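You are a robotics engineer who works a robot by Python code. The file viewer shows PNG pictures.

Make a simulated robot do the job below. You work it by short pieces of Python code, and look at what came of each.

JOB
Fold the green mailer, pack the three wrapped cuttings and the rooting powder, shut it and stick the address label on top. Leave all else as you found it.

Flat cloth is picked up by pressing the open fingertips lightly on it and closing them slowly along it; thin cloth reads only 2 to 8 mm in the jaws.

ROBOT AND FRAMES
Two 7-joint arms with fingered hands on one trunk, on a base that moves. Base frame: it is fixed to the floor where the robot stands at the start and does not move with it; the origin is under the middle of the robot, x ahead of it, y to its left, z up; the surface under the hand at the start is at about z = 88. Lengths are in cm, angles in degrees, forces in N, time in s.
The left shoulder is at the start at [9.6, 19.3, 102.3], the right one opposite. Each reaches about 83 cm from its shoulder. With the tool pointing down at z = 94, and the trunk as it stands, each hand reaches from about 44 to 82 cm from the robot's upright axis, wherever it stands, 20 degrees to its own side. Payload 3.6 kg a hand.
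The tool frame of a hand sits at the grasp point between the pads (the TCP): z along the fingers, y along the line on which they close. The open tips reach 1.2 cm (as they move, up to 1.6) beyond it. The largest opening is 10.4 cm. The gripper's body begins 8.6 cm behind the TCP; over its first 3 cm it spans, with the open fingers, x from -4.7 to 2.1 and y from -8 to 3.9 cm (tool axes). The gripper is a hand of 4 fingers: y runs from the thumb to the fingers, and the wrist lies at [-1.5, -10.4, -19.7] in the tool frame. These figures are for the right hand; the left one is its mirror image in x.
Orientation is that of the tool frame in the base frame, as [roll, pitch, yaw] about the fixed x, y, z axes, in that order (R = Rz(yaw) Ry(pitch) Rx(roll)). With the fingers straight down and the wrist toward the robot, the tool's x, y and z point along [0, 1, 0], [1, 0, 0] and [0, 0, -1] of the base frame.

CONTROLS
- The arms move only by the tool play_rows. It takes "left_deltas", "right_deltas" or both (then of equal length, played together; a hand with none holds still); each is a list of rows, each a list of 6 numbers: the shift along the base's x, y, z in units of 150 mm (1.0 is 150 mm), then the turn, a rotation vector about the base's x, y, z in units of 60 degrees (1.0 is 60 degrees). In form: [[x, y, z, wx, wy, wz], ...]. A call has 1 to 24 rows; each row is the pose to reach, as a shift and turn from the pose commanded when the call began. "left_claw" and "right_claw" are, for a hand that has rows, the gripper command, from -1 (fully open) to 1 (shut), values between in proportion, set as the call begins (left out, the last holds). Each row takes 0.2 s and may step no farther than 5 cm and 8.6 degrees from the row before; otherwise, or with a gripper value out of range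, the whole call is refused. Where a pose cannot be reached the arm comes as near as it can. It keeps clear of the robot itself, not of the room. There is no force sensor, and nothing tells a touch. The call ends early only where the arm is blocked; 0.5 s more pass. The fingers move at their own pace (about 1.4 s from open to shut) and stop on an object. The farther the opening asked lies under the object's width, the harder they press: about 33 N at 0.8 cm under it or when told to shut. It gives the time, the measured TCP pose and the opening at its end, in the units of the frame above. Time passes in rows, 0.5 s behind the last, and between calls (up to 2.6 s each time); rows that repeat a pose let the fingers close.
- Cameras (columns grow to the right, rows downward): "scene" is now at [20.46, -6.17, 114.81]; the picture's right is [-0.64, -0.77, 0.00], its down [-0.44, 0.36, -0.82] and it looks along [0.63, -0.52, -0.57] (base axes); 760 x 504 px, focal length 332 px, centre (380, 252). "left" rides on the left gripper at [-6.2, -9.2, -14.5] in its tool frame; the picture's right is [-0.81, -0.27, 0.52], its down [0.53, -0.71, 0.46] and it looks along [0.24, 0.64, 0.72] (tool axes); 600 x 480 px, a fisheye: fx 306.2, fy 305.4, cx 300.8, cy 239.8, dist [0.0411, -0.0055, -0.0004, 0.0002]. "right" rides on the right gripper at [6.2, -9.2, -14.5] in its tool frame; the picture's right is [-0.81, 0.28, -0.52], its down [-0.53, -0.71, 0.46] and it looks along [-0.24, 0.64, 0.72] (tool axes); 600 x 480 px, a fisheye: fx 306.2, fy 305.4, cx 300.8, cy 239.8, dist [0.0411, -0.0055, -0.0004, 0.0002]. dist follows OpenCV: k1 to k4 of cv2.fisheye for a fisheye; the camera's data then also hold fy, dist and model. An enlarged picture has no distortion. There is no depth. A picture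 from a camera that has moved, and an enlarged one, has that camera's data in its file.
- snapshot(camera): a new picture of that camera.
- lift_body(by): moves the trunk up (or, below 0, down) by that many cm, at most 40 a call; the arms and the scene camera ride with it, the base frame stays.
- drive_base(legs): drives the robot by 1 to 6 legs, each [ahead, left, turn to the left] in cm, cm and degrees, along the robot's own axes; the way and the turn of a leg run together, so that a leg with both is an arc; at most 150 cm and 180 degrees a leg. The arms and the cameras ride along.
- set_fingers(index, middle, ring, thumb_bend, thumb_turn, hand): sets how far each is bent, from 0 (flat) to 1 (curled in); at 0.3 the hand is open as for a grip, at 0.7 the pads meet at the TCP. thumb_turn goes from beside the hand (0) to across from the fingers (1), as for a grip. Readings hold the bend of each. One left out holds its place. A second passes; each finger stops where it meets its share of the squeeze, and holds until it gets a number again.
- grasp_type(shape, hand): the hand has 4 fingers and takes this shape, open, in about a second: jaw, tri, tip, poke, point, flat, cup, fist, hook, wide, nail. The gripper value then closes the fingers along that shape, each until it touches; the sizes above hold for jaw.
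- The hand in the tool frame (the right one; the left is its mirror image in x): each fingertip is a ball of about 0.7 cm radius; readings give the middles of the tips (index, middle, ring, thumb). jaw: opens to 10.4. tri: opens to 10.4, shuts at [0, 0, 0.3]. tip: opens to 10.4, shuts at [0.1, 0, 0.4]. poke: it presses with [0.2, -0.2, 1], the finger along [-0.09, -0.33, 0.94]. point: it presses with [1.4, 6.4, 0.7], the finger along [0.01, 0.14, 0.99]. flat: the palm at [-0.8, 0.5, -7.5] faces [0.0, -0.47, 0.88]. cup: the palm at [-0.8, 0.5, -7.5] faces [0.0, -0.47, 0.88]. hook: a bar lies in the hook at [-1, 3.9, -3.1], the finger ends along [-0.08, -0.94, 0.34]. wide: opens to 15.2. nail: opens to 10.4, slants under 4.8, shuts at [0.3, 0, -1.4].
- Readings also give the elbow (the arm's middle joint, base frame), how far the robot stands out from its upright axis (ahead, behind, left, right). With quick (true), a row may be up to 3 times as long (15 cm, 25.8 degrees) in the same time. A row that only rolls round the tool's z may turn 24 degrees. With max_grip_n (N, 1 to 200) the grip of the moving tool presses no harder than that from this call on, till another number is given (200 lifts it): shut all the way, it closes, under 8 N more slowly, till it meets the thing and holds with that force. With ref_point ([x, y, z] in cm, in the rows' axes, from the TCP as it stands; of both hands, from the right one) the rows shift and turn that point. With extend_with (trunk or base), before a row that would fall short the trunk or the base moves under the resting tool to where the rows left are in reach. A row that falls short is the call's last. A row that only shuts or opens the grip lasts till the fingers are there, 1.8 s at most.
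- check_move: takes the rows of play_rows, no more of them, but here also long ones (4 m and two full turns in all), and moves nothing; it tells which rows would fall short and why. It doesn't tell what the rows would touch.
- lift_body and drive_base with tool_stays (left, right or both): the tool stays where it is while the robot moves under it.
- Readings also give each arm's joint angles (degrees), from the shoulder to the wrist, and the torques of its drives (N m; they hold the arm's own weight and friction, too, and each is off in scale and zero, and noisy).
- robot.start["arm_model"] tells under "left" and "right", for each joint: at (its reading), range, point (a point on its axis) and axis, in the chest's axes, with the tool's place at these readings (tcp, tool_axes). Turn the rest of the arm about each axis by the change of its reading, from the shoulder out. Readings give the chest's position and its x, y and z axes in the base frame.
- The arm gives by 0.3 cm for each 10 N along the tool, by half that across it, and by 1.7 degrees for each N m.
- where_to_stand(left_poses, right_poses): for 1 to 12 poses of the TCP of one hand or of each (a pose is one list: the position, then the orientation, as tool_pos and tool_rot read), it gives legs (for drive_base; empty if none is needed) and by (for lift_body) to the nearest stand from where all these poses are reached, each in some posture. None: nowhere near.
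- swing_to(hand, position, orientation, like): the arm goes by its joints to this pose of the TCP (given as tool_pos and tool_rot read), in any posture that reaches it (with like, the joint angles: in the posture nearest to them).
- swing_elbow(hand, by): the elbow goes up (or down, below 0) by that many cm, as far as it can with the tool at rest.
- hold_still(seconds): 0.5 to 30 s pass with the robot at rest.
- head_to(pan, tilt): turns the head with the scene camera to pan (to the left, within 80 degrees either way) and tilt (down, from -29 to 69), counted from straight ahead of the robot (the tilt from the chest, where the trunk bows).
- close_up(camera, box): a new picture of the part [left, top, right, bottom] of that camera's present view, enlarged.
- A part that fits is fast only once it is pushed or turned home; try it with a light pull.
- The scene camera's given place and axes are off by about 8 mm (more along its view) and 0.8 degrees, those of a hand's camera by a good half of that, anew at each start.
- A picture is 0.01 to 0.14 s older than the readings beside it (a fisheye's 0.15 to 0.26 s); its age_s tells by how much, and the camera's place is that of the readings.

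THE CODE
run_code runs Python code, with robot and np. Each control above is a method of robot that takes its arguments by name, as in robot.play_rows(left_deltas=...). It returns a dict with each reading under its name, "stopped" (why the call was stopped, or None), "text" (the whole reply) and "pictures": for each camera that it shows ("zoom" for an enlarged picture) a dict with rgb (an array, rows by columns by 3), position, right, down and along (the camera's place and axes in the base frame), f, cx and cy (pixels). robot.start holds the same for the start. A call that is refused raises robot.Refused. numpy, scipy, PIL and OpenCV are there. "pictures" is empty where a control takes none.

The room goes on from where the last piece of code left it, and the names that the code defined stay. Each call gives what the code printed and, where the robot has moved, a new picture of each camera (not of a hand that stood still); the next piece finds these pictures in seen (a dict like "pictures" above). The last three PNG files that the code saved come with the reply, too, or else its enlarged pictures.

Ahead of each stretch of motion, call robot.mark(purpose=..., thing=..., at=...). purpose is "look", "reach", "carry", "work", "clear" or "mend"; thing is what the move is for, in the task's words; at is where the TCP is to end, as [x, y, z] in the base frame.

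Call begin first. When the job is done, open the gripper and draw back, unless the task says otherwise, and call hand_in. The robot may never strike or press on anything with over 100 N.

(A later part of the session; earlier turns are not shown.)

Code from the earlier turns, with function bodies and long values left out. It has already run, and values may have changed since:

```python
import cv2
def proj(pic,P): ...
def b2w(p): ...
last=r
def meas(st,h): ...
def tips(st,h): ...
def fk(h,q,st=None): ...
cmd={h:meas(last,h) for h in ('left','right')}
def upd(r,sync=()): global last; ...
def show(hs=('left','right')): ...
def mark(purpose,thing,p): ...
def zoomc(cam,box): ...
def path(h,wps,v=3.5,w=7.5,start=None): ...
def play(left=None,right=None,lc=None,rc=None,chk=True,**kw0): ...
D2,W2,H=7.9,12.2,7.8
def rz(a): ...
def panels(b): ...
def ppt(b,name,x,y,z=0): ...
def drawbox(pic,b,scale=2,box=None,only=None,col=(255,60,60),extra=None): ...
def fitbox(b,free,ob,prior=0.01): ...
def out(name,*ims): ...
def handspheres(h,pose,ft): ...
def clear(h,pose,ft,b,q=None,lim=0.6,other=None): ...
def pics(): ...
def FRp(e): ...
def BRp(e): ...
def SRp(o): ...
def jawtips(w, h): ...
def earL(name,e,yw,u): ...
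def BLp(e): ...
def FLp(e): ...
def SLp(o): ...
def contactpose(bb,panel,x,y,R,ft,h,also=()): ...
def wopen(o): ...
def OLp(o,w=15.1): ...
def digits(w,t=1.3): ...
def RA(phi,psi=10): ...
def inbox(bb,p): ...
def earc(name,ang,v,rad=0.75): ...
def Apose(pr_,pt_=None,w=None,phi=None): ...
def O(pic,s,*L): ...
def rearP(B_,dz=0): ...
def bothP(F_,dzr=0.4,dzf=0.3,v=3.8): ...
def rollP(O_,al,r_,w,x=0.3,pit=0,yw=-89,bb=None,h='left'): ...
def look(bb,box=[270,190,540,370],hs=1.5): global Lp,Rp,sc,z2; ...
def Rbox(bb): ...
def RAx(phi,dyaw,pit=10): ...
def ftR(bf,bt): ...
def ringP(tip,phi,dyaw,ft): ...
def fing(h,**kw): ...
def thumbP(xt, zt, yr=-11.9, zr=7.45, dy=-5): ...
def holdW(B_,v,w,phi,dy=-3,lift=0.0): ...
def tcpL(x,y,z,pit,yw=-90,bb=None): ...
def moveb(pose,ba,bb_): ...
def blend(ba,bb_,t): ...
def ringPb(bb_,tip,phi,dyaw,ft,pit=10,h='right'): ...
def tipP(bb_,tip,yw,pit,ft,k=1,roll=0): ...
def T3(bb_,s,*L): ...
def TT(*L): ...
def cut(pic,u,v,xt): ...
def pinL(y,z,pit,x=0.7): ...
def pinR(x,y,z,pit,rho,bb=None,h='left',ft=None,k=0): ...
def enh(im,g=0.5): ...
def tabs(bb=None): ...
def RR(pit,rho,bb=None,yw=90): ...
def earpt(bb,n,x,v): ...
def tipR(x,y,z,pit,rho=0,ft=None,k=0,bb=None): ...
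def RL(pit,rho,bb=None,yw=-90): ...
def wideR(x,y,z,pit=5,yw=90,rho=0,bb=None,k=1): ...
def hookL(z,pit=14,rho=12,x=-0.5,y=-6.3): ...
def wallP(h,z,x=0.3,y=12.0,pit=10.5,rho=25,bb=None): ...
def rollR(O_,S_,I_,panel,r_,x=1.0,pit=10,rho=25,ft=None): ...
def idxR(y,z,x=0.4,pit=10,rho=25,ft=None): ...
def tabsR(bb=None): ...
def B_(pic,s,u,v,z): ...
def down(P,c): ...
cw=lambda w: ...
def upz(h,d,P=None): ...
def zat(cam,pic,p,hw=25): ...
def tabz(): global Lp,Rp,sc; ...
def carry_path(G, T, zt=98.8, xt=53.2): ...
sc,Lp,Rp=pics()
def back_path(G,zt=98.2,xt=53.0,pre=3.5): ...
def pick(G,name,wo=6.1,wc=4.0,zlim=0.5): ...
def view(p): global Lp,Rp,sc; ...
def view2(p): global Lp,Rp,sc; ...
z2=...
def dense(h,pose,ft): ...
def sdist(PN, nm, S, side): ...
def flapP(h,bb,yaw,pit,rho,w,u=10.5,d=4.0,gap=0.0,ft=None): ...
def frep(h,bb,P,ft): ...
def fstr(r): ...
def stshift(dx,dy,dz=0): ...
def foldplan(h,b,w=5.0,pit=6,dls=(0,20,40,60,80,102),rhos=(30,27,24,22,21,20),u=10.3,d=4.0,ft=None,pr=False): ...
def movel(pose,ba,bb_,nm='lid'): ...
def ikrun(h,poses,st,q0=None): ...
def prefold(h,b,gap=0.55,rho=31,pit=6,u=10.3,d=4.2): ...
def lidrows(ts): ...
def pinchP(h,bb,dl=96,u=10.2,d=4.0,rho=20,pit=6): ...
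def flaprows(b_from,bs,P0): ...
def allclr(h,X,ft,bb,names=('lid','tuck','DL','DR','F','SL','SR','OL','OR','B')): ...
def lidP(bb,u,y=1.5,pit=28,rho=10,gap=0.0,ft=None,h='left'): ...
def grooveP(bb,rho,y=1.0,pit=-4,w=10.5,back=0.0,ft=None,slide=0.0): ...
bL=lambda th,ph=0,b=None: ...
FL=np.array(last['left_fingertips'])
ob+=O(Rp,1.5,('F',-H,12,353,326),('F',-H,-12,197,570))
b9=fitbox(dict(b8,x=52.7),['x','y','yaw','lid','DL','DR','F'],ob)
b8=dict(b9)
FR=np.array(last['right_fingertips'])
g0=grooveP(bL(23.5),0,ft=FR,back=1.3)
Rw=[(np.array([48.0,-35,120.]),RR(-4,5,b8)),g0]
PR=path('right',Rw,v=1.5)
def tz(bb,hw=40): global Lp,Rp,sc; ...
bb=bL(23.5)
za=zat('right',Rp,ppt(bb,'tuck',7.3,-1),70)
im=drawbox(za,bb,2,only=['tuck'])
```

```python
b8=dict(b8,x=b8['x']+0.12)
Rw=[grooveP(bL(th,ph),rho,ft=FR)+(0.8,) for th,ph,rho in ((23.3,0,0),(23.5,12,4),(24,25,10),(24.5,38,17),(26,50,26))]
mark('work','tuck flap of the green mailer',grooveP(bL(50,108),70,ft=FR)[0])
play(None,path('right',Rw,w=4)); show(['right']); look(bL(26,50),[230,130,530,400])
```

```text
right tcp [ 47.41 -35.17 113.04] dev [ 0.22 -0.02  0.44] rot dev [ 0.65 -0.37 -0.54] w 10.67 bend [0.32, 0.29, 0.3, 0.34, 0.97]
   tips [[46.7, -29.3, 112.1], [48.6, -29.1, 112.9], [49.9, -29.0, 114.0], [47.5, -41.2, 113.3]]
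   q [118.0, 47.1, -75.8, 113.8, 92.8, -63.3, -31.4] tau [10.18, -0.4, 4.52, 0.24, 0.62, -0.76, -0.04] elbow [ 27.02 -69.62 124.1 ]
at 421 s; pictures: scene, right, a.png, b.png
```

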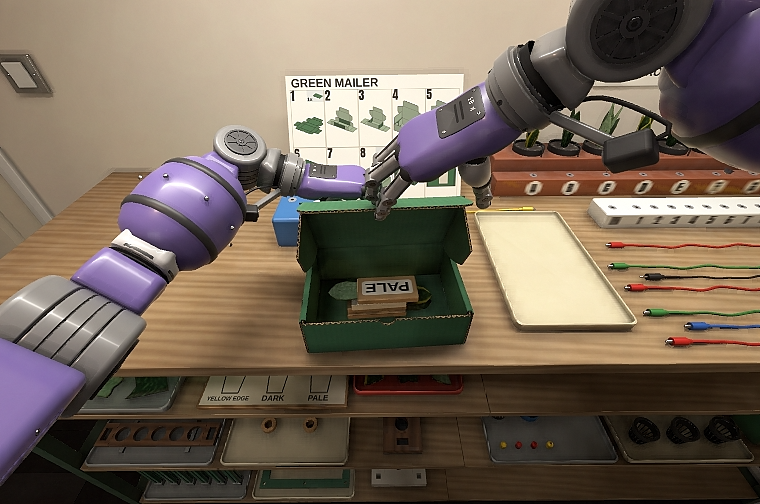

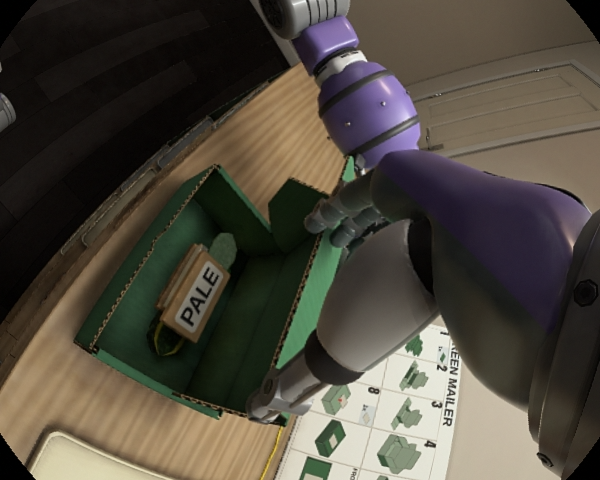

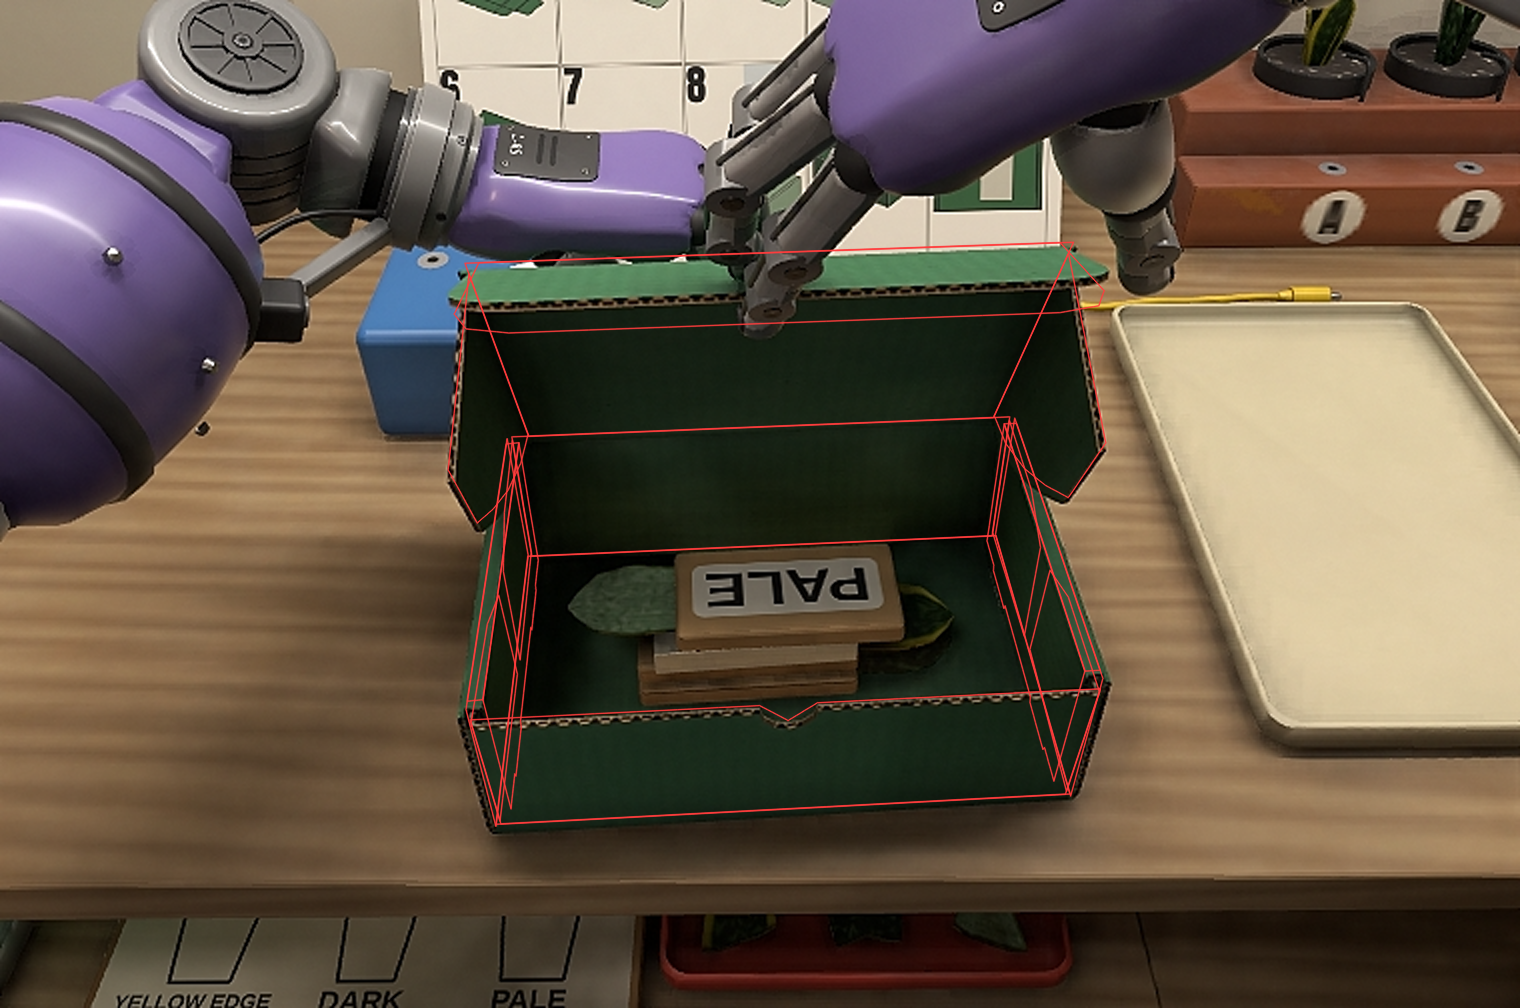

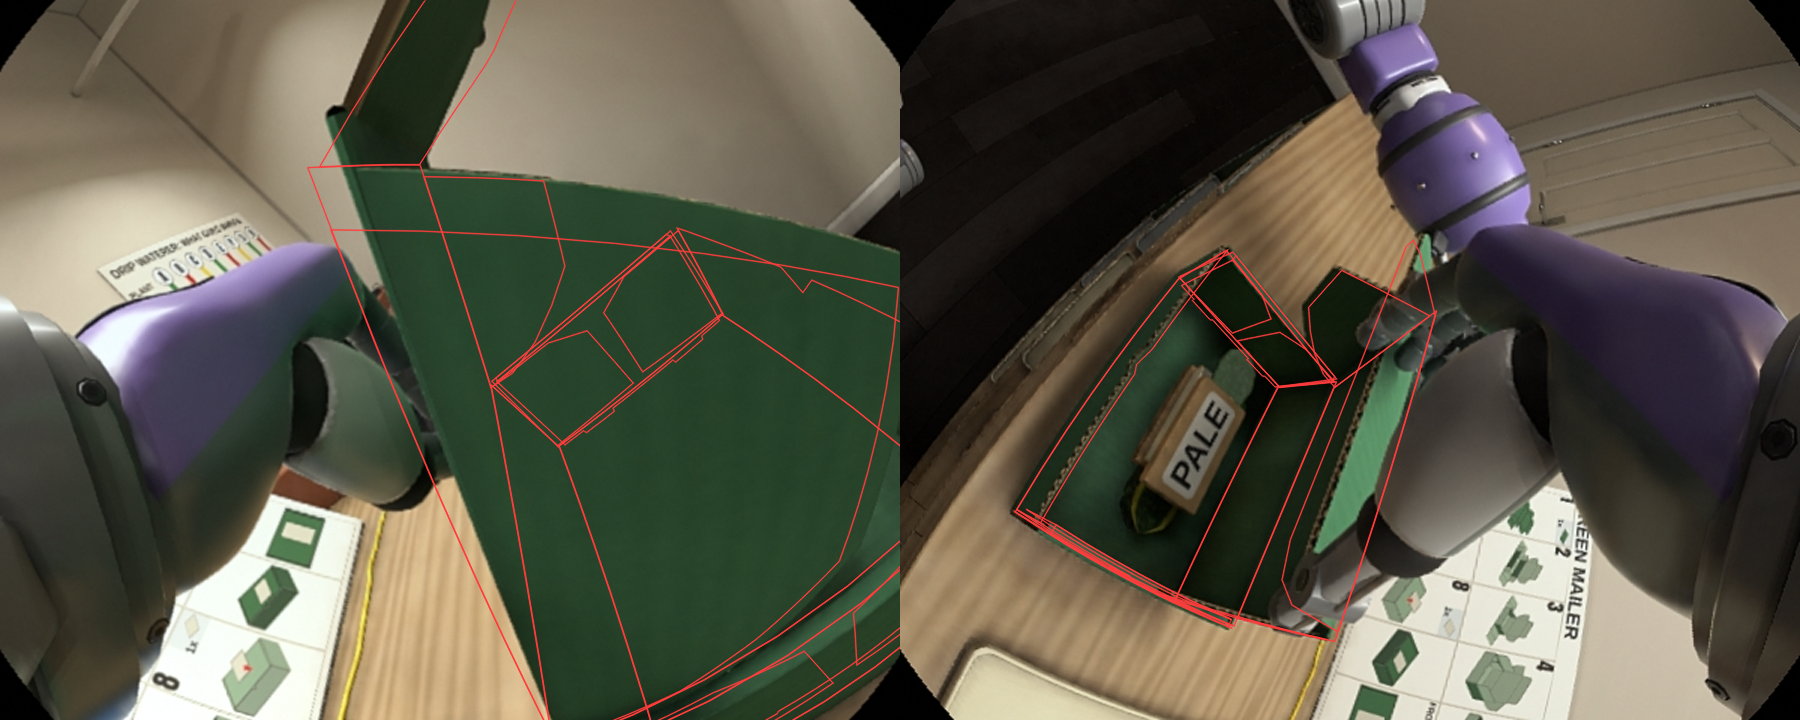

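```python
upd(robot.hold_still(seconds=0.5)); show(); print(last['right_fingertips'])
sc,Lp,Rp=pics(); bb=bL(27,42)
za=zat('right',Rp,ppt(bb,'tuck',7.3,1),55); zb=zat('left',Lp,ppt(bb,'DL',1.5,2.5),90)
out('a.png',cv2.resize(enh(za['rgb']),None,fx=1.5,fy=1.5),cv2.resize(enh(zb['rgb']),None,fx=1.5,fy=1.5))
za=zat('scene',sc,ppt(bb,'DL',1.5,2.5),22); zb=zat('scene',sc,ppt(bb,'DR',1.5,-2.5),22)
out('b.png',cv2.resize(enh(za['rgb']),None,fx=1.3,fy=1.3),cv2.resize(enh(zb['rgb']),None,fx=1.3,fy=1.3))
z2=zoomc('scene',[230,130,530,400]); out('c.png',drawbox(z2,bb,2))
```

```text
left tcp [ 60.36 -28.07 100.75] dev [ 0.13 -0.23 -0.01] rot dev [-0.1   0.1   0.19] w 0.01 bend [0.71, 0.72, 0.71, 0.74, 1.0]
   tips [[59.8, -28.5, 100.4], [61.4, -28.3, 100.7], [63.1, -28.3, 101.3], [60.5, -28.0, 100.7]]
   q [85.2, 18.9, -40.8, 55.8, 103.9, -72.4, -75.6] tau [19.8, 0.96, 4.38, 3.98, 0.88, -0.04, -0.05] elbow [ 31.71  -1.67 108.96]
right tcp [ 47.29 -35.24 112.94] dev [ 0.11 -0.1   0.34] rot dev [ 0.46 -0.18 -0.03] w 10.29 bend [0.34, 0.31, 0.3, 0.34, 0.97]
   tips [[46.6, -29.9, 111.9], [48.4, -29.5, 112.8], [49.8, -29.1, 113.9], [47.5, -41.2, 113.2]]
   q [118.0, 47.1, -75.9, 113.9, 93.1, -63.5, -31.6] tau [12.25, -0.2, 6.16, -1.41, -0.19, 0.09, -0.02] elbow [ 27.02 -69.62 124.1 ]
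[[0.88, 5.44, 0.39], [-1.14, 5.69, 0.38], [-2.91, 6.04, 0.0], [-0.01, -6.01, 0.1]]
at 421 s; pictures: scene, right, a.png, b.png, c.png
```

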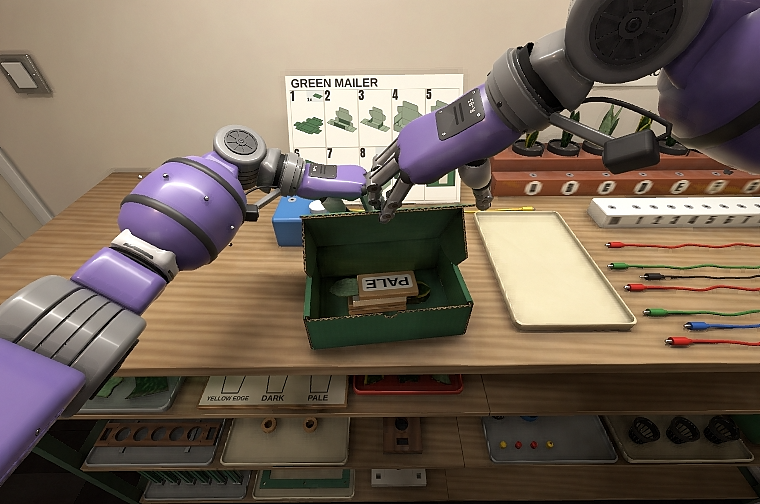

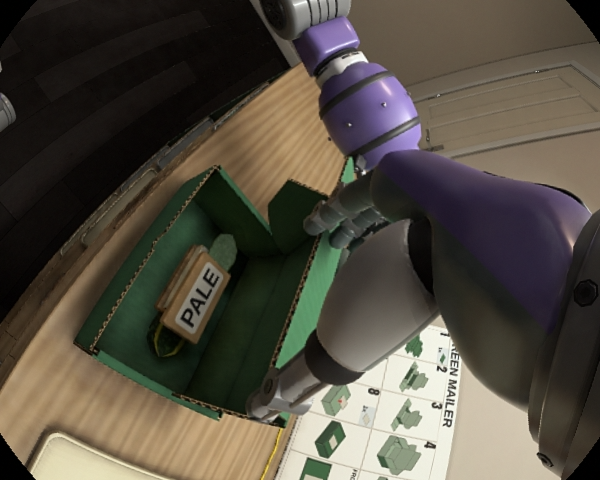

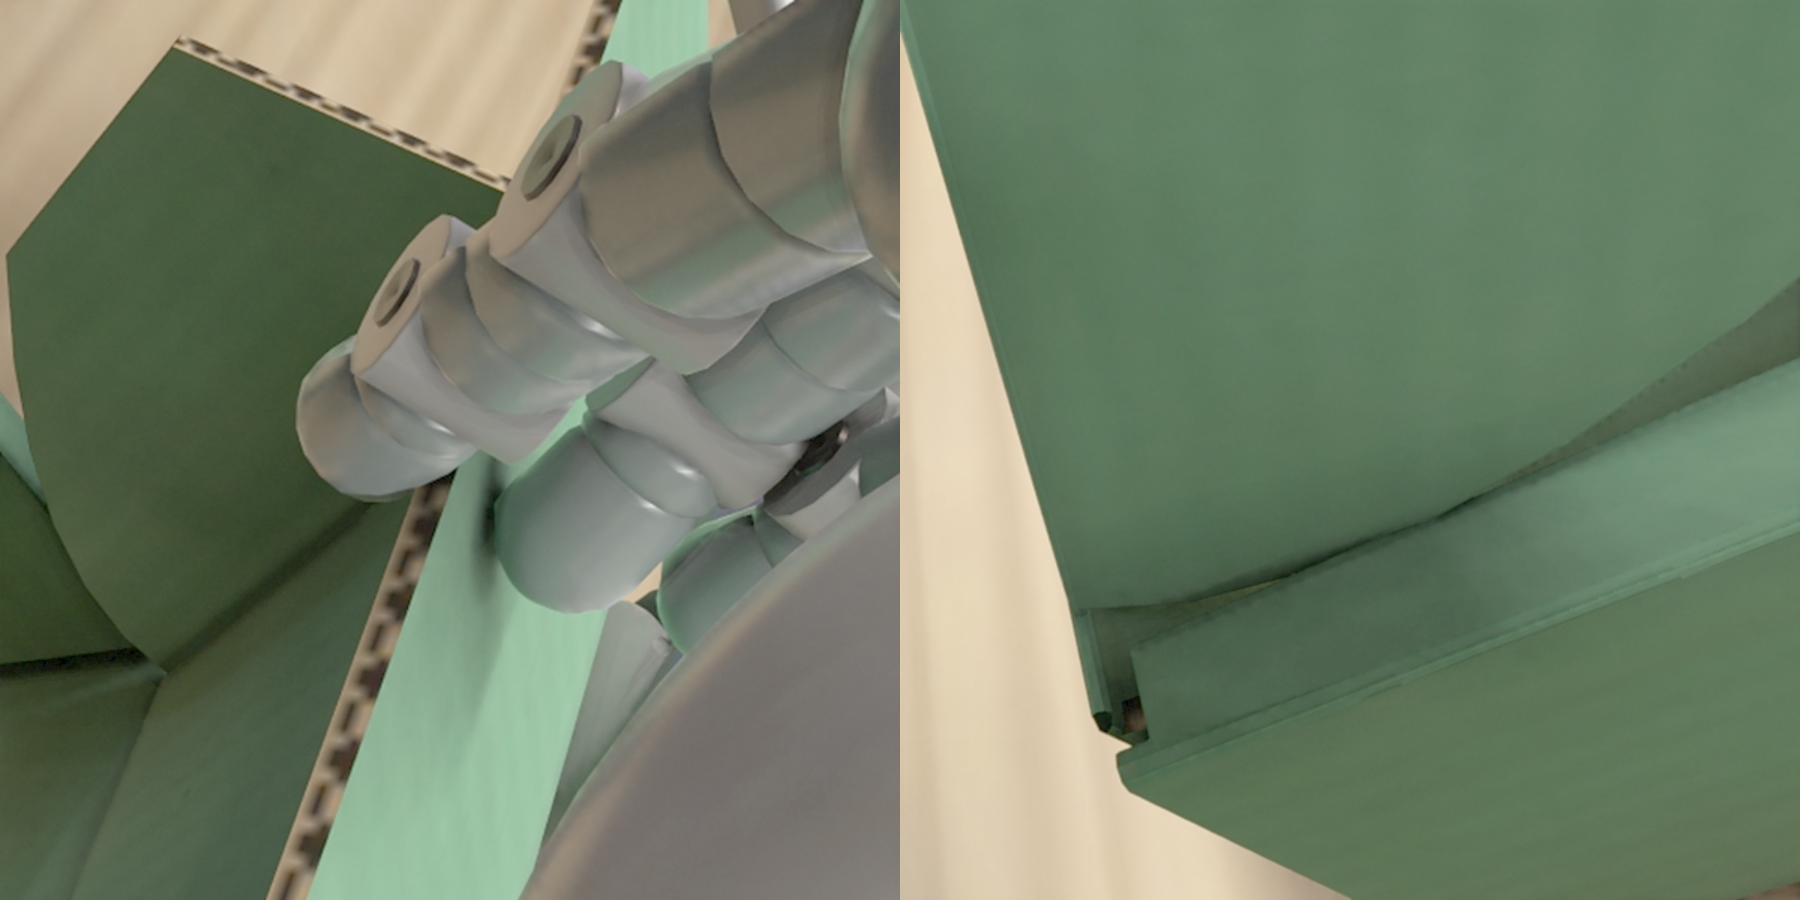

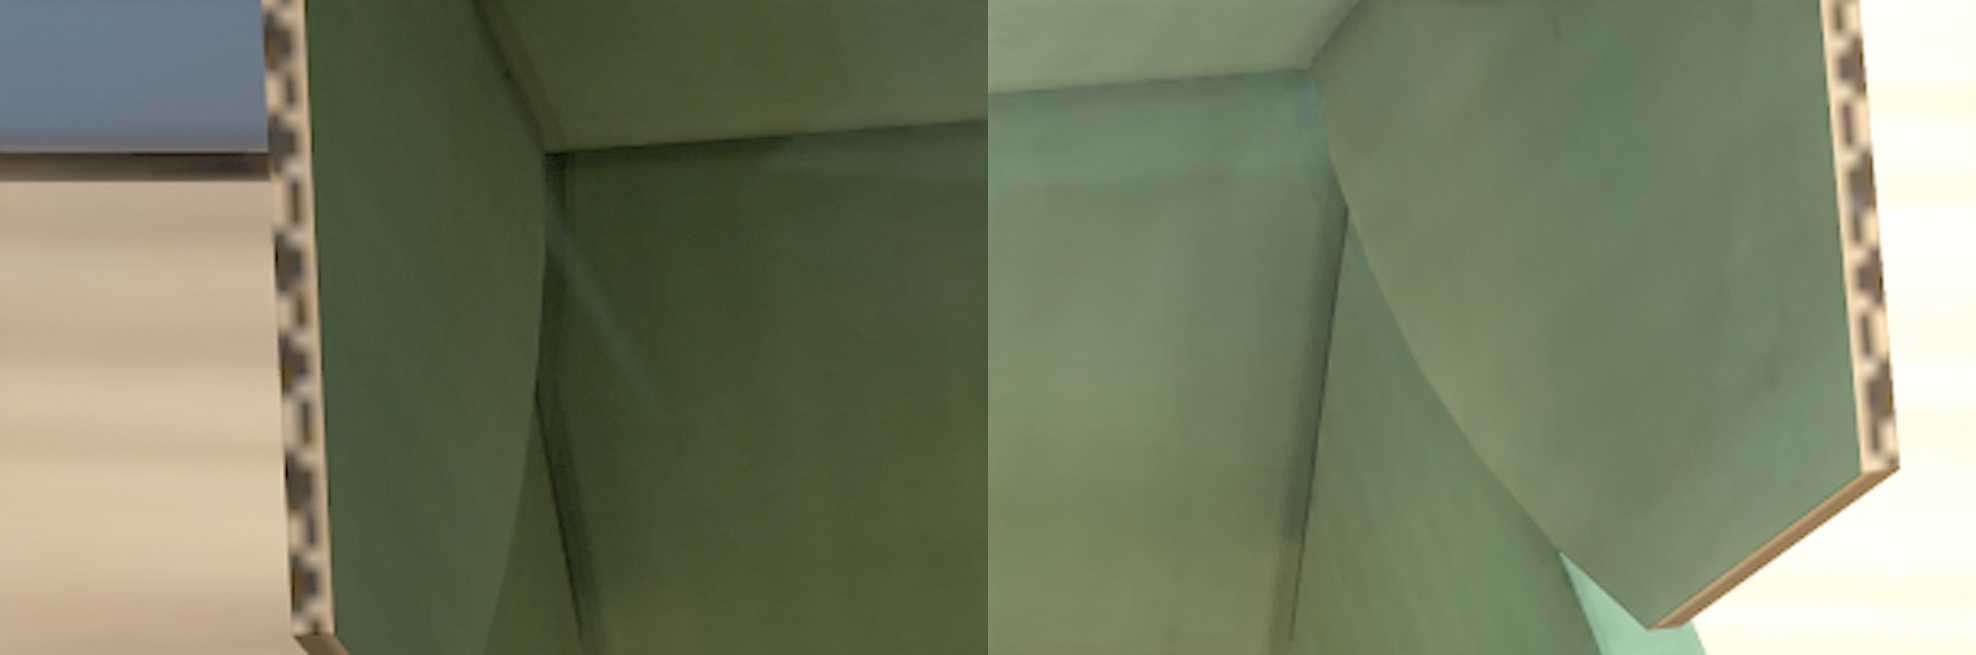

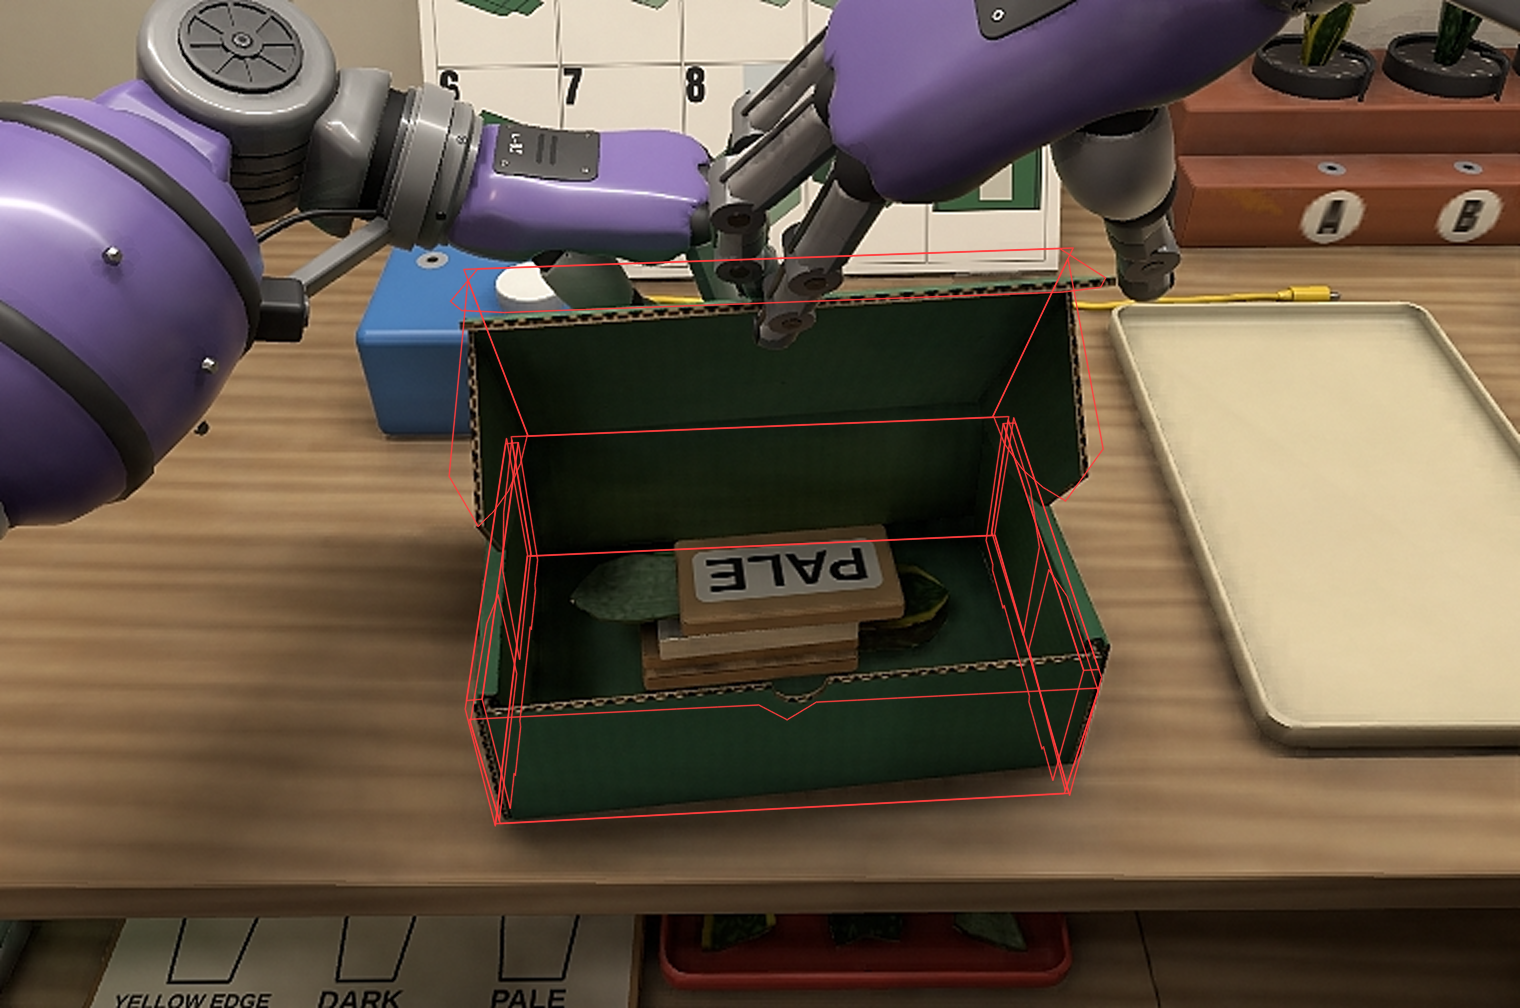

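```python
bb=dict(bL(34,30),x=54,yaw=6); look(bb,[230,130,530,400])
out('c.png',cv2.resize(enh(z2['rgb'],0.7),None,fx=2,fy=2,interpolation=cv2.INTER_CUBIC))
```

```text
at 421 s; pictures: a.png, b.png, c.png
```

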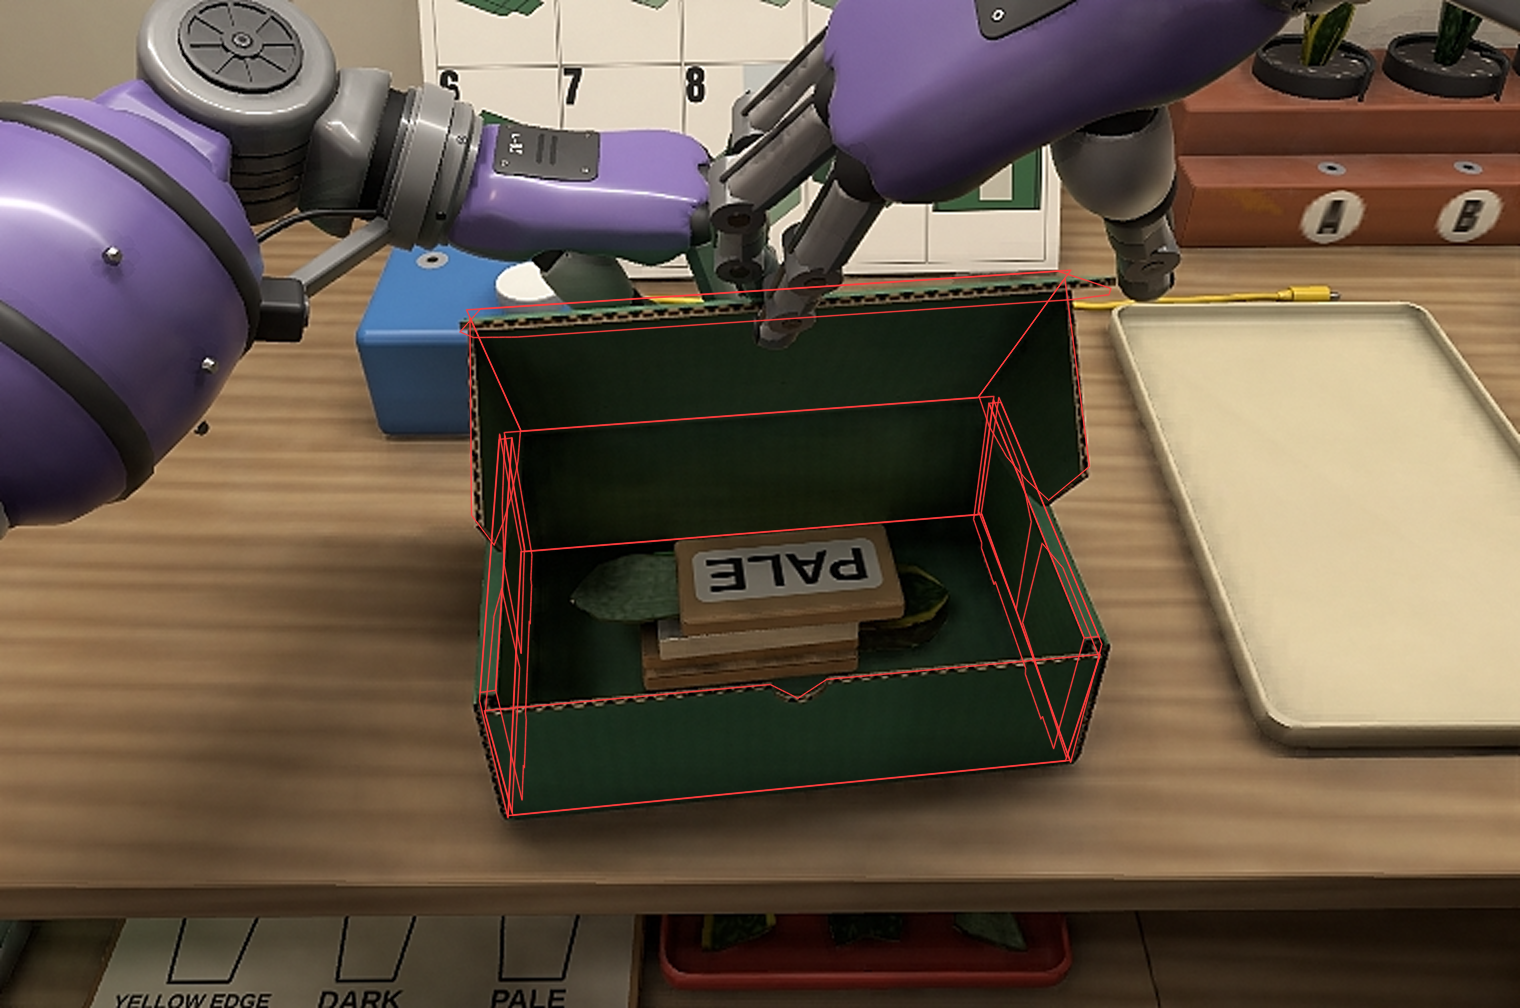

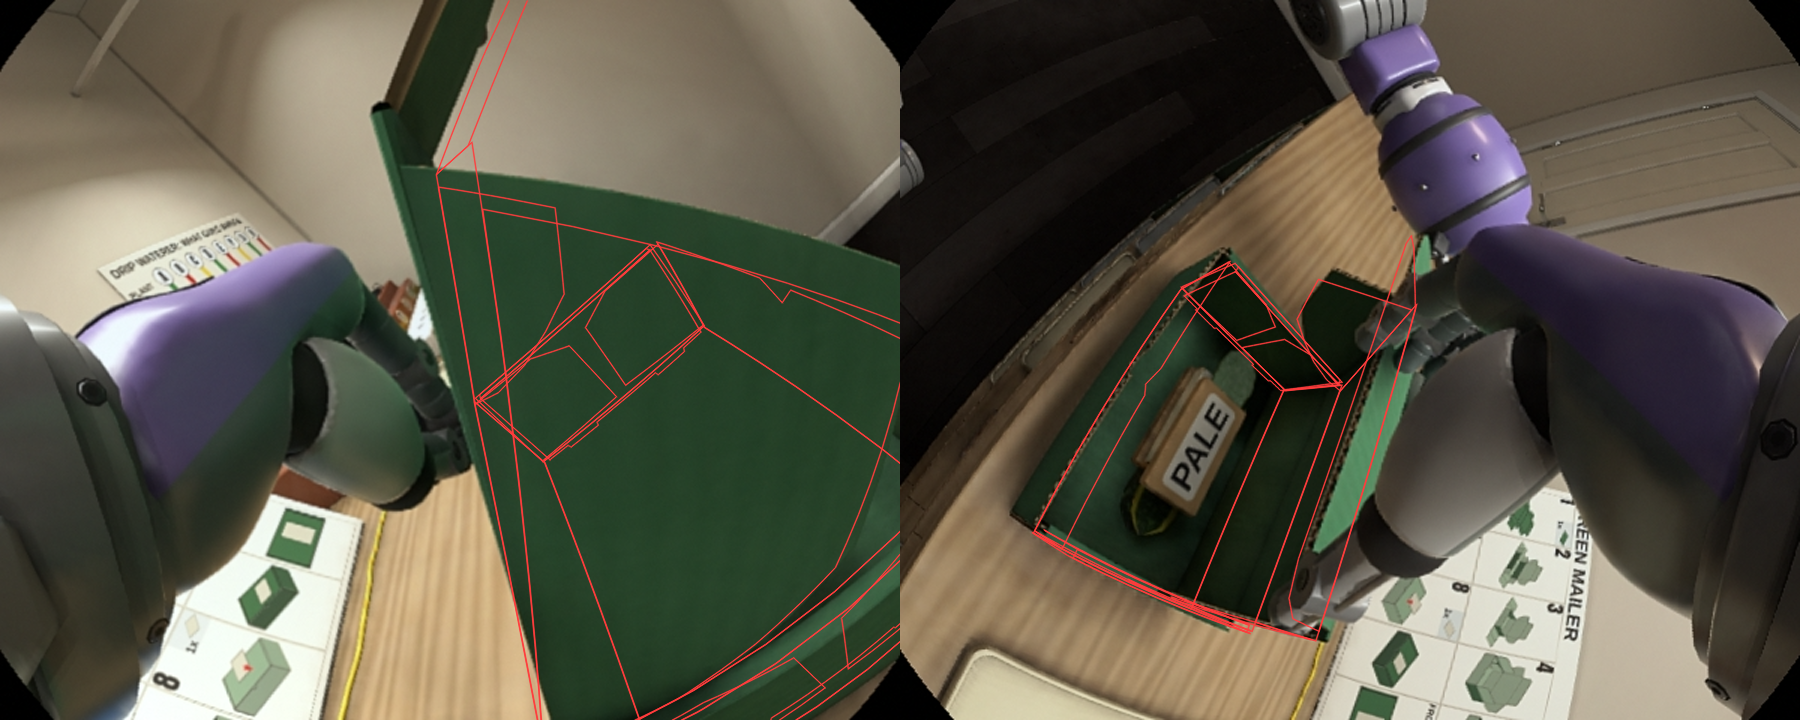

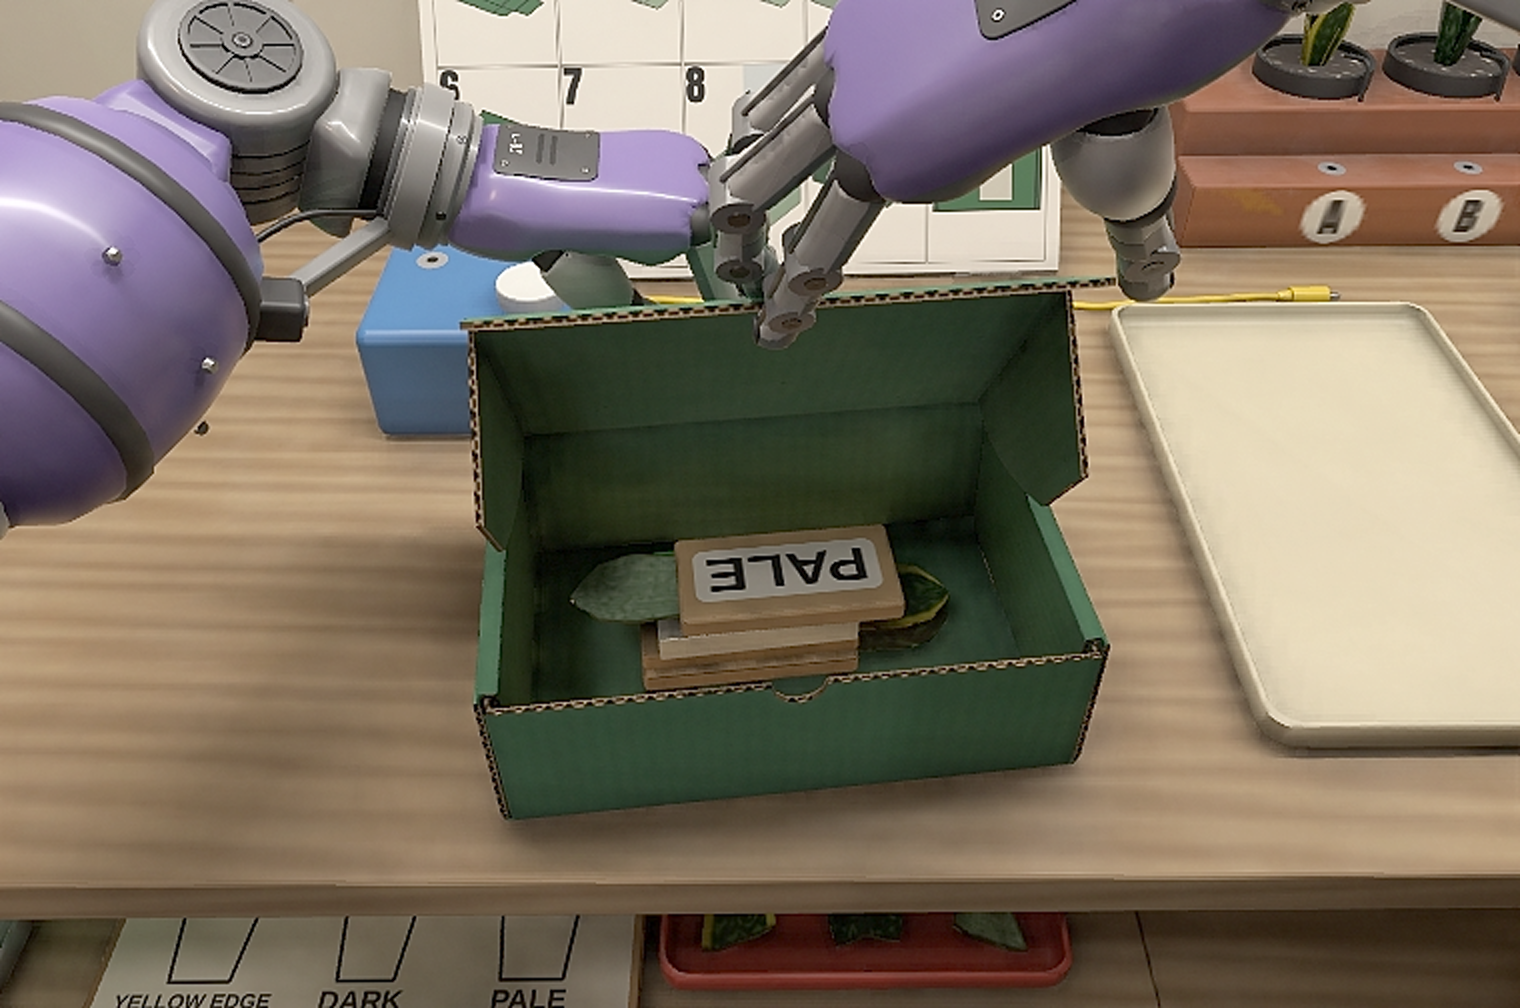

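```python
ob=O(z2,2,('F',-H+1.1,0,800,699),('F',-H,12,485,712),('F',-H,-12,1101,655),('base',-7.9,12,510,818),('base',-7.9,-12,1073,763),('lid',0,11.2,524,434),('lid',0,-11.2,981,402),('DL',12.3,6.9,480,527),('DR',12.3,-6.9,1086,476),('DL',6.7,6.9,501,547),('DR',6.7,-6.9,1046,505),('DL',14.6,0,471,333),('DR',14.6,0,1068,291),('tuck',5.4,-10.7,1114,285),('tuck',7.3,0,790,307))
b10=fitbox(bb,['x','y','yaw','lid','tuck','DL','DR','F'],ob)
print(sdist(panels(b10),'lid',dense('left',meas(last,'left'),last['left_fingertips']),-1))
Ti=np.linalg.inv(panels(b10)['tuck'][0]); print(np.round([(Ti@np.r_[t,1])[:3] for t in tips(last,'right')],2).tolist())
GD=[([62.6,57.5,-42.6,128.6,73.9,-52.7,-33.3],[10.78,4.99,7.09,2.54,0.18,0.76,0.07]),([54.3,62.4,-37.6,129.9,38.3,-78.3,53.4],[10.13,5.93,6.77,2.76,-0.56,0.37,-0.02]),([78.5,12.1,-77.4,106.0,18.8,-97.6,79.4],[12.62,-2.36,6.21,2.64,-0.58,0.23,-0.01]),([87.3,9.6,-85.0,104.2,26.2,-96.5,87.8],[14.55,-1.85,7.29,2.9,-0.69,0.05,0.04]),([92.7,40.3,-69.8,43.2,113.7,-73.8,-103.8],[17.49,2.79,5.82,1.92,0.59,0.14,0.05]),([94.5,44.3,-73.4,69.6,55.7,-54.3,34.2],[16.95,2.66,7.39,1.72,-0.28,0.66,0.04]),([92.1,14.6,-84.5,110.6,31.8,-97.1,87.9],[14.25,-1.51,7.47,1.92,-0.74,0.16,0.02]),([117.1,19.8,-68.7,43.8,100.5,-106.3,-122.8],[20.22,-0.93,5.31,1.54,0.49,-0.04,0.0]),([83.0,54.8,-64.5,115.7,58.3,-31.5,-32.8],[13.61,2.42,8.21,1.83,-0.03,0.87,0.05]),([35.7,68.2,-45.2,132.8,-57.6,-19.5,44.2],[6.58,7.45,6.33,4.33,-0.23,-0.44,0.02]),([122.8,39.1,-73.0,98.3,109.7,-78.1,-32.3],[14.98,-0.13,7.77,-0.71,0.16,0.64,0.05]),([124.7,25.3,-73.9,66.0,115.9,-90.6,-45.6],[18.31,-0.85,6.82,-0.24,0.4,0.49,-0.03]),([103.0,40.8,-68.1,78.7,105.0,-62.8,-57.3],[17.32,0.48,7.98,1.51,0.5,0.7,0.04])]
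def JT(h,q,pt,upto=7):
    p,R,P,A=fk(h,np.array(q,float)); return np.array([np.cross(A[i],(pt-P[i])/100) if i<upto else np.zeros(3) for i in range(7)])
def gfeat(h,q):
    p,R,P,A=fk(h,np.array(q,float)); up=np.array([0,0,9.81])
    return np.stack([JT(h,q,P[3],3)@up,JT(h,q,P[5],5)@up,JT(h,q,p,7)@up,JT(h,q,P[5]+(p-P[5])*0+R@np.array([0,5,0.]),7)@up],1)
Xg=np.vstack([np.c_[gfeat('right',q),np.eye(7)] for q,t in GD]); yg=np.concatenate([t for q,t in GD]); sg=np.tile([.5,.5,.4,.4,.15,.15,.05],len(GD))
cg=np.linalg.lstsq(Xg/sg[:,None],yg/sg,rcond=None)[0]; print(cg,np.sqrt(((Xg@cg-yg).reshape(-1,7)**2).mean(0)))
def force(q,tau,tl,h='right'):
    p,R,_,_=fk(h,np.array(q,float)); res=np.array(tau)-np.c_[gfeat(h,q),np.eye(7)]@cg; s=np.array([.6,.6,.5,.5,.15,.15,.05])
    F=np.linalg.lstsq(JT(h,q,p+R@np.array(tl))/s[:,None],res/s,rcond=None)[0]; return np.round(F,1),np.round(res,1)
print('before slip',force([118.0,47.1,-75.8,113.8,92.8,-63.3,-31.4],[10.18,-0.4,4.52,0.24,0.62,-0.76,-0.04],[-0.3,5.9,0.8]))
print('now',force(last['right_joint angles'],last['right_joint torques'],[-0.3,5.6,0.8]))
print('flap98',force([98.5,42.2,-65.1,90.1,92.6,-54.9,-45.3],[15.77,-0.27,8.08,2.36,0.71,0.98,0.11],[0,-3.3,0.3]))
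print('lid53',force([45.0,48.9,-52.4,120.1,-52.7,-25.7,37.5],[8.38,5.57,6.78,3.08,-0.08,-1.11,0.19],[0,-1,0.3]))
```

```text
{'x': 53.82, 'y': -30.02, 'yaw': 5.9, 'lid': 37.47, 'tuck': 22.45, 'DL': 87.6, 'DR': 86.84, 'F': 86.67} res [0.5 0.3 0.2 0.7 1.7 0.8 0.9 0.2 0.7 1.2 0.7 1.1 0.4 0.3 2.9]
(np.float64(-0.08757373661725576), 'f0_100', array([4.7, 0.9]))
[[7.27, 0.9, 0.56], [6.2, 1.05, -1.16], [5.55, 1.34, -2.87], [8.18, -10.51, -0.38]]
[ 2.53  1.24  0.41  0.48  0.42 -0.15  0.47  0.05 -0.    0.03 -0.02] [0.5  0.4  0.19 0.31 0.06 0.07 0.03]
before slip (array([-2.6, -0.6, -7.1]), array([-3.8,  0. , -3.3,  1.1,  0.7, -1.5, -0.1]))
now (array([ 1.2, -0.1, -4. ]), array([-1.7,  0.2, -1.7, -0.5, -0.2, -0.6, -0. ]))
flap98 (array([-0.2,  2.7, -0.7]), array([-0.7, -1.2, -0.1,  0.9,  0.4,  0.2,  0.1]))
lid53 (array([ 2.3, -3. , -3.2]), array([-1.1,  1.3,  0.6, -1.8,  0.3, -1. ,  0.1]))
at 421 s; pictures: none, as the robot has not moved
```

```python
b8=dict(b10)
def bx(th,ph,pl=None,b=None):
    # box state whose lid touches the left fingertips (left hand at pose pl)
    b=dict(b8 if b is None else b,lid=th+2,tuck=ph,DL=88,DR=88); pl=meas(last,'left') if pl is None else pl
    D=[x for x in dense('left',pl,FL) if x[0].endswith(('100','91','83','75'))]; e=rz(b['yaw'])[:,0]
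    for it in range(10):
        g=sdist(panels(b),'lid',D,-1)[0]+0.09
        if abs(g)<0.01: break
        s=g/np.cos(np.radians(th)); b['x']+=s*e[0]; b['y']+=s*e[1]
    return b
FRd=np.array([[0.95,5.6,0.35],[-1.15,5.75,0.38],[-2.91,6.04,0.0],[-0.01,-6.01,0.1]])
Rw=[]
for th,ph,rho,pit in ((36,30,26,-6),(37.5,45,28,-8),(39,62,42,-9)):
    bb=bx(th,ph); X=grooveP(bb,rho,y=1.0,pit=pit,ft=FRd); Rw.append(X+(0.7,)); print(th,ph,round(bb['x'],2),np.round(X[0],1),allclr('right',X,FRd,bb))
play(None,path('right',Rw,w=4)); show(); print(force(last['right_joint angles'],last['right_joint torques'],[-0.3,5.6,0.8]),last['right_fingertips'])
b11=bb; look(b11,[230,130,530,400])
```

```text
36 30 53.87 [ 46.7 -35.5 112.3] ['tuck:f0_100 0.0']
37.5 45 54.03 [ 45.7 -35.5 110.5] ['tuck:f0_100 0.0']
39 62 54.19 [ 45.2 -35.6 107.9] ['tuck:f0_100 0.0']
left tcp [ 60.31 -27.99 100.77] dev [ 0.08 -0.15  0.01] rot dev [-0.1   0.1   0.19] w 0.01 bend [0.71, 0.72, 0.71, 0.74, 1.0]
   tips [[59.8, -28.4, 100.4], [61.4, -28.2, 100.7], [63.1, -28.2, 101.3], [60.5, -28.0, 100.8]]
   q [84.9, 18.7, -40.9, 55.4, 103.9, -72.4, -76.1] tau [19.13, 0.62, 3.92, 4.29, 0.8, 0.05, -0.13] elbow [ 31.44  -1.94 109.16]
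right tcp [ 45.16 -35.54 108.15] dev [-0.07  0.01  0.23] rot dev [ 0.57 -0.45  0.17] w 10.22 bend [0.34, 0.3, 0.3, 0.34, 0.97]
   tips [[45.1, -30.3, 106.9], [46.2, -29.6, 108.0], [47.3, -29.3, 109.5], [45.2, -41.5, 108.7]]
   q [111.4, 53.3, -81.4, 133.0, 62.2, -56.5, -18.8] tau [10.64, 0.14, 6.28, -1.01, -0.23, 0.21, -0.01] elbow [ 25.26 -71.72 121.54]
(array([ 1.6,  0.6, -3.5]), array([-1.5,  0.1, -1. , -0.7,  0.1, -0.4, -0. ])) [[0.5, 5.39, 0.46], [-1.11, 5.87, 0.33], [-2.91, 6.04, 0.0], [-0.01, -6.01, 0.1]]
at 423 s; pictures: scene, right, a.png, b.png
```

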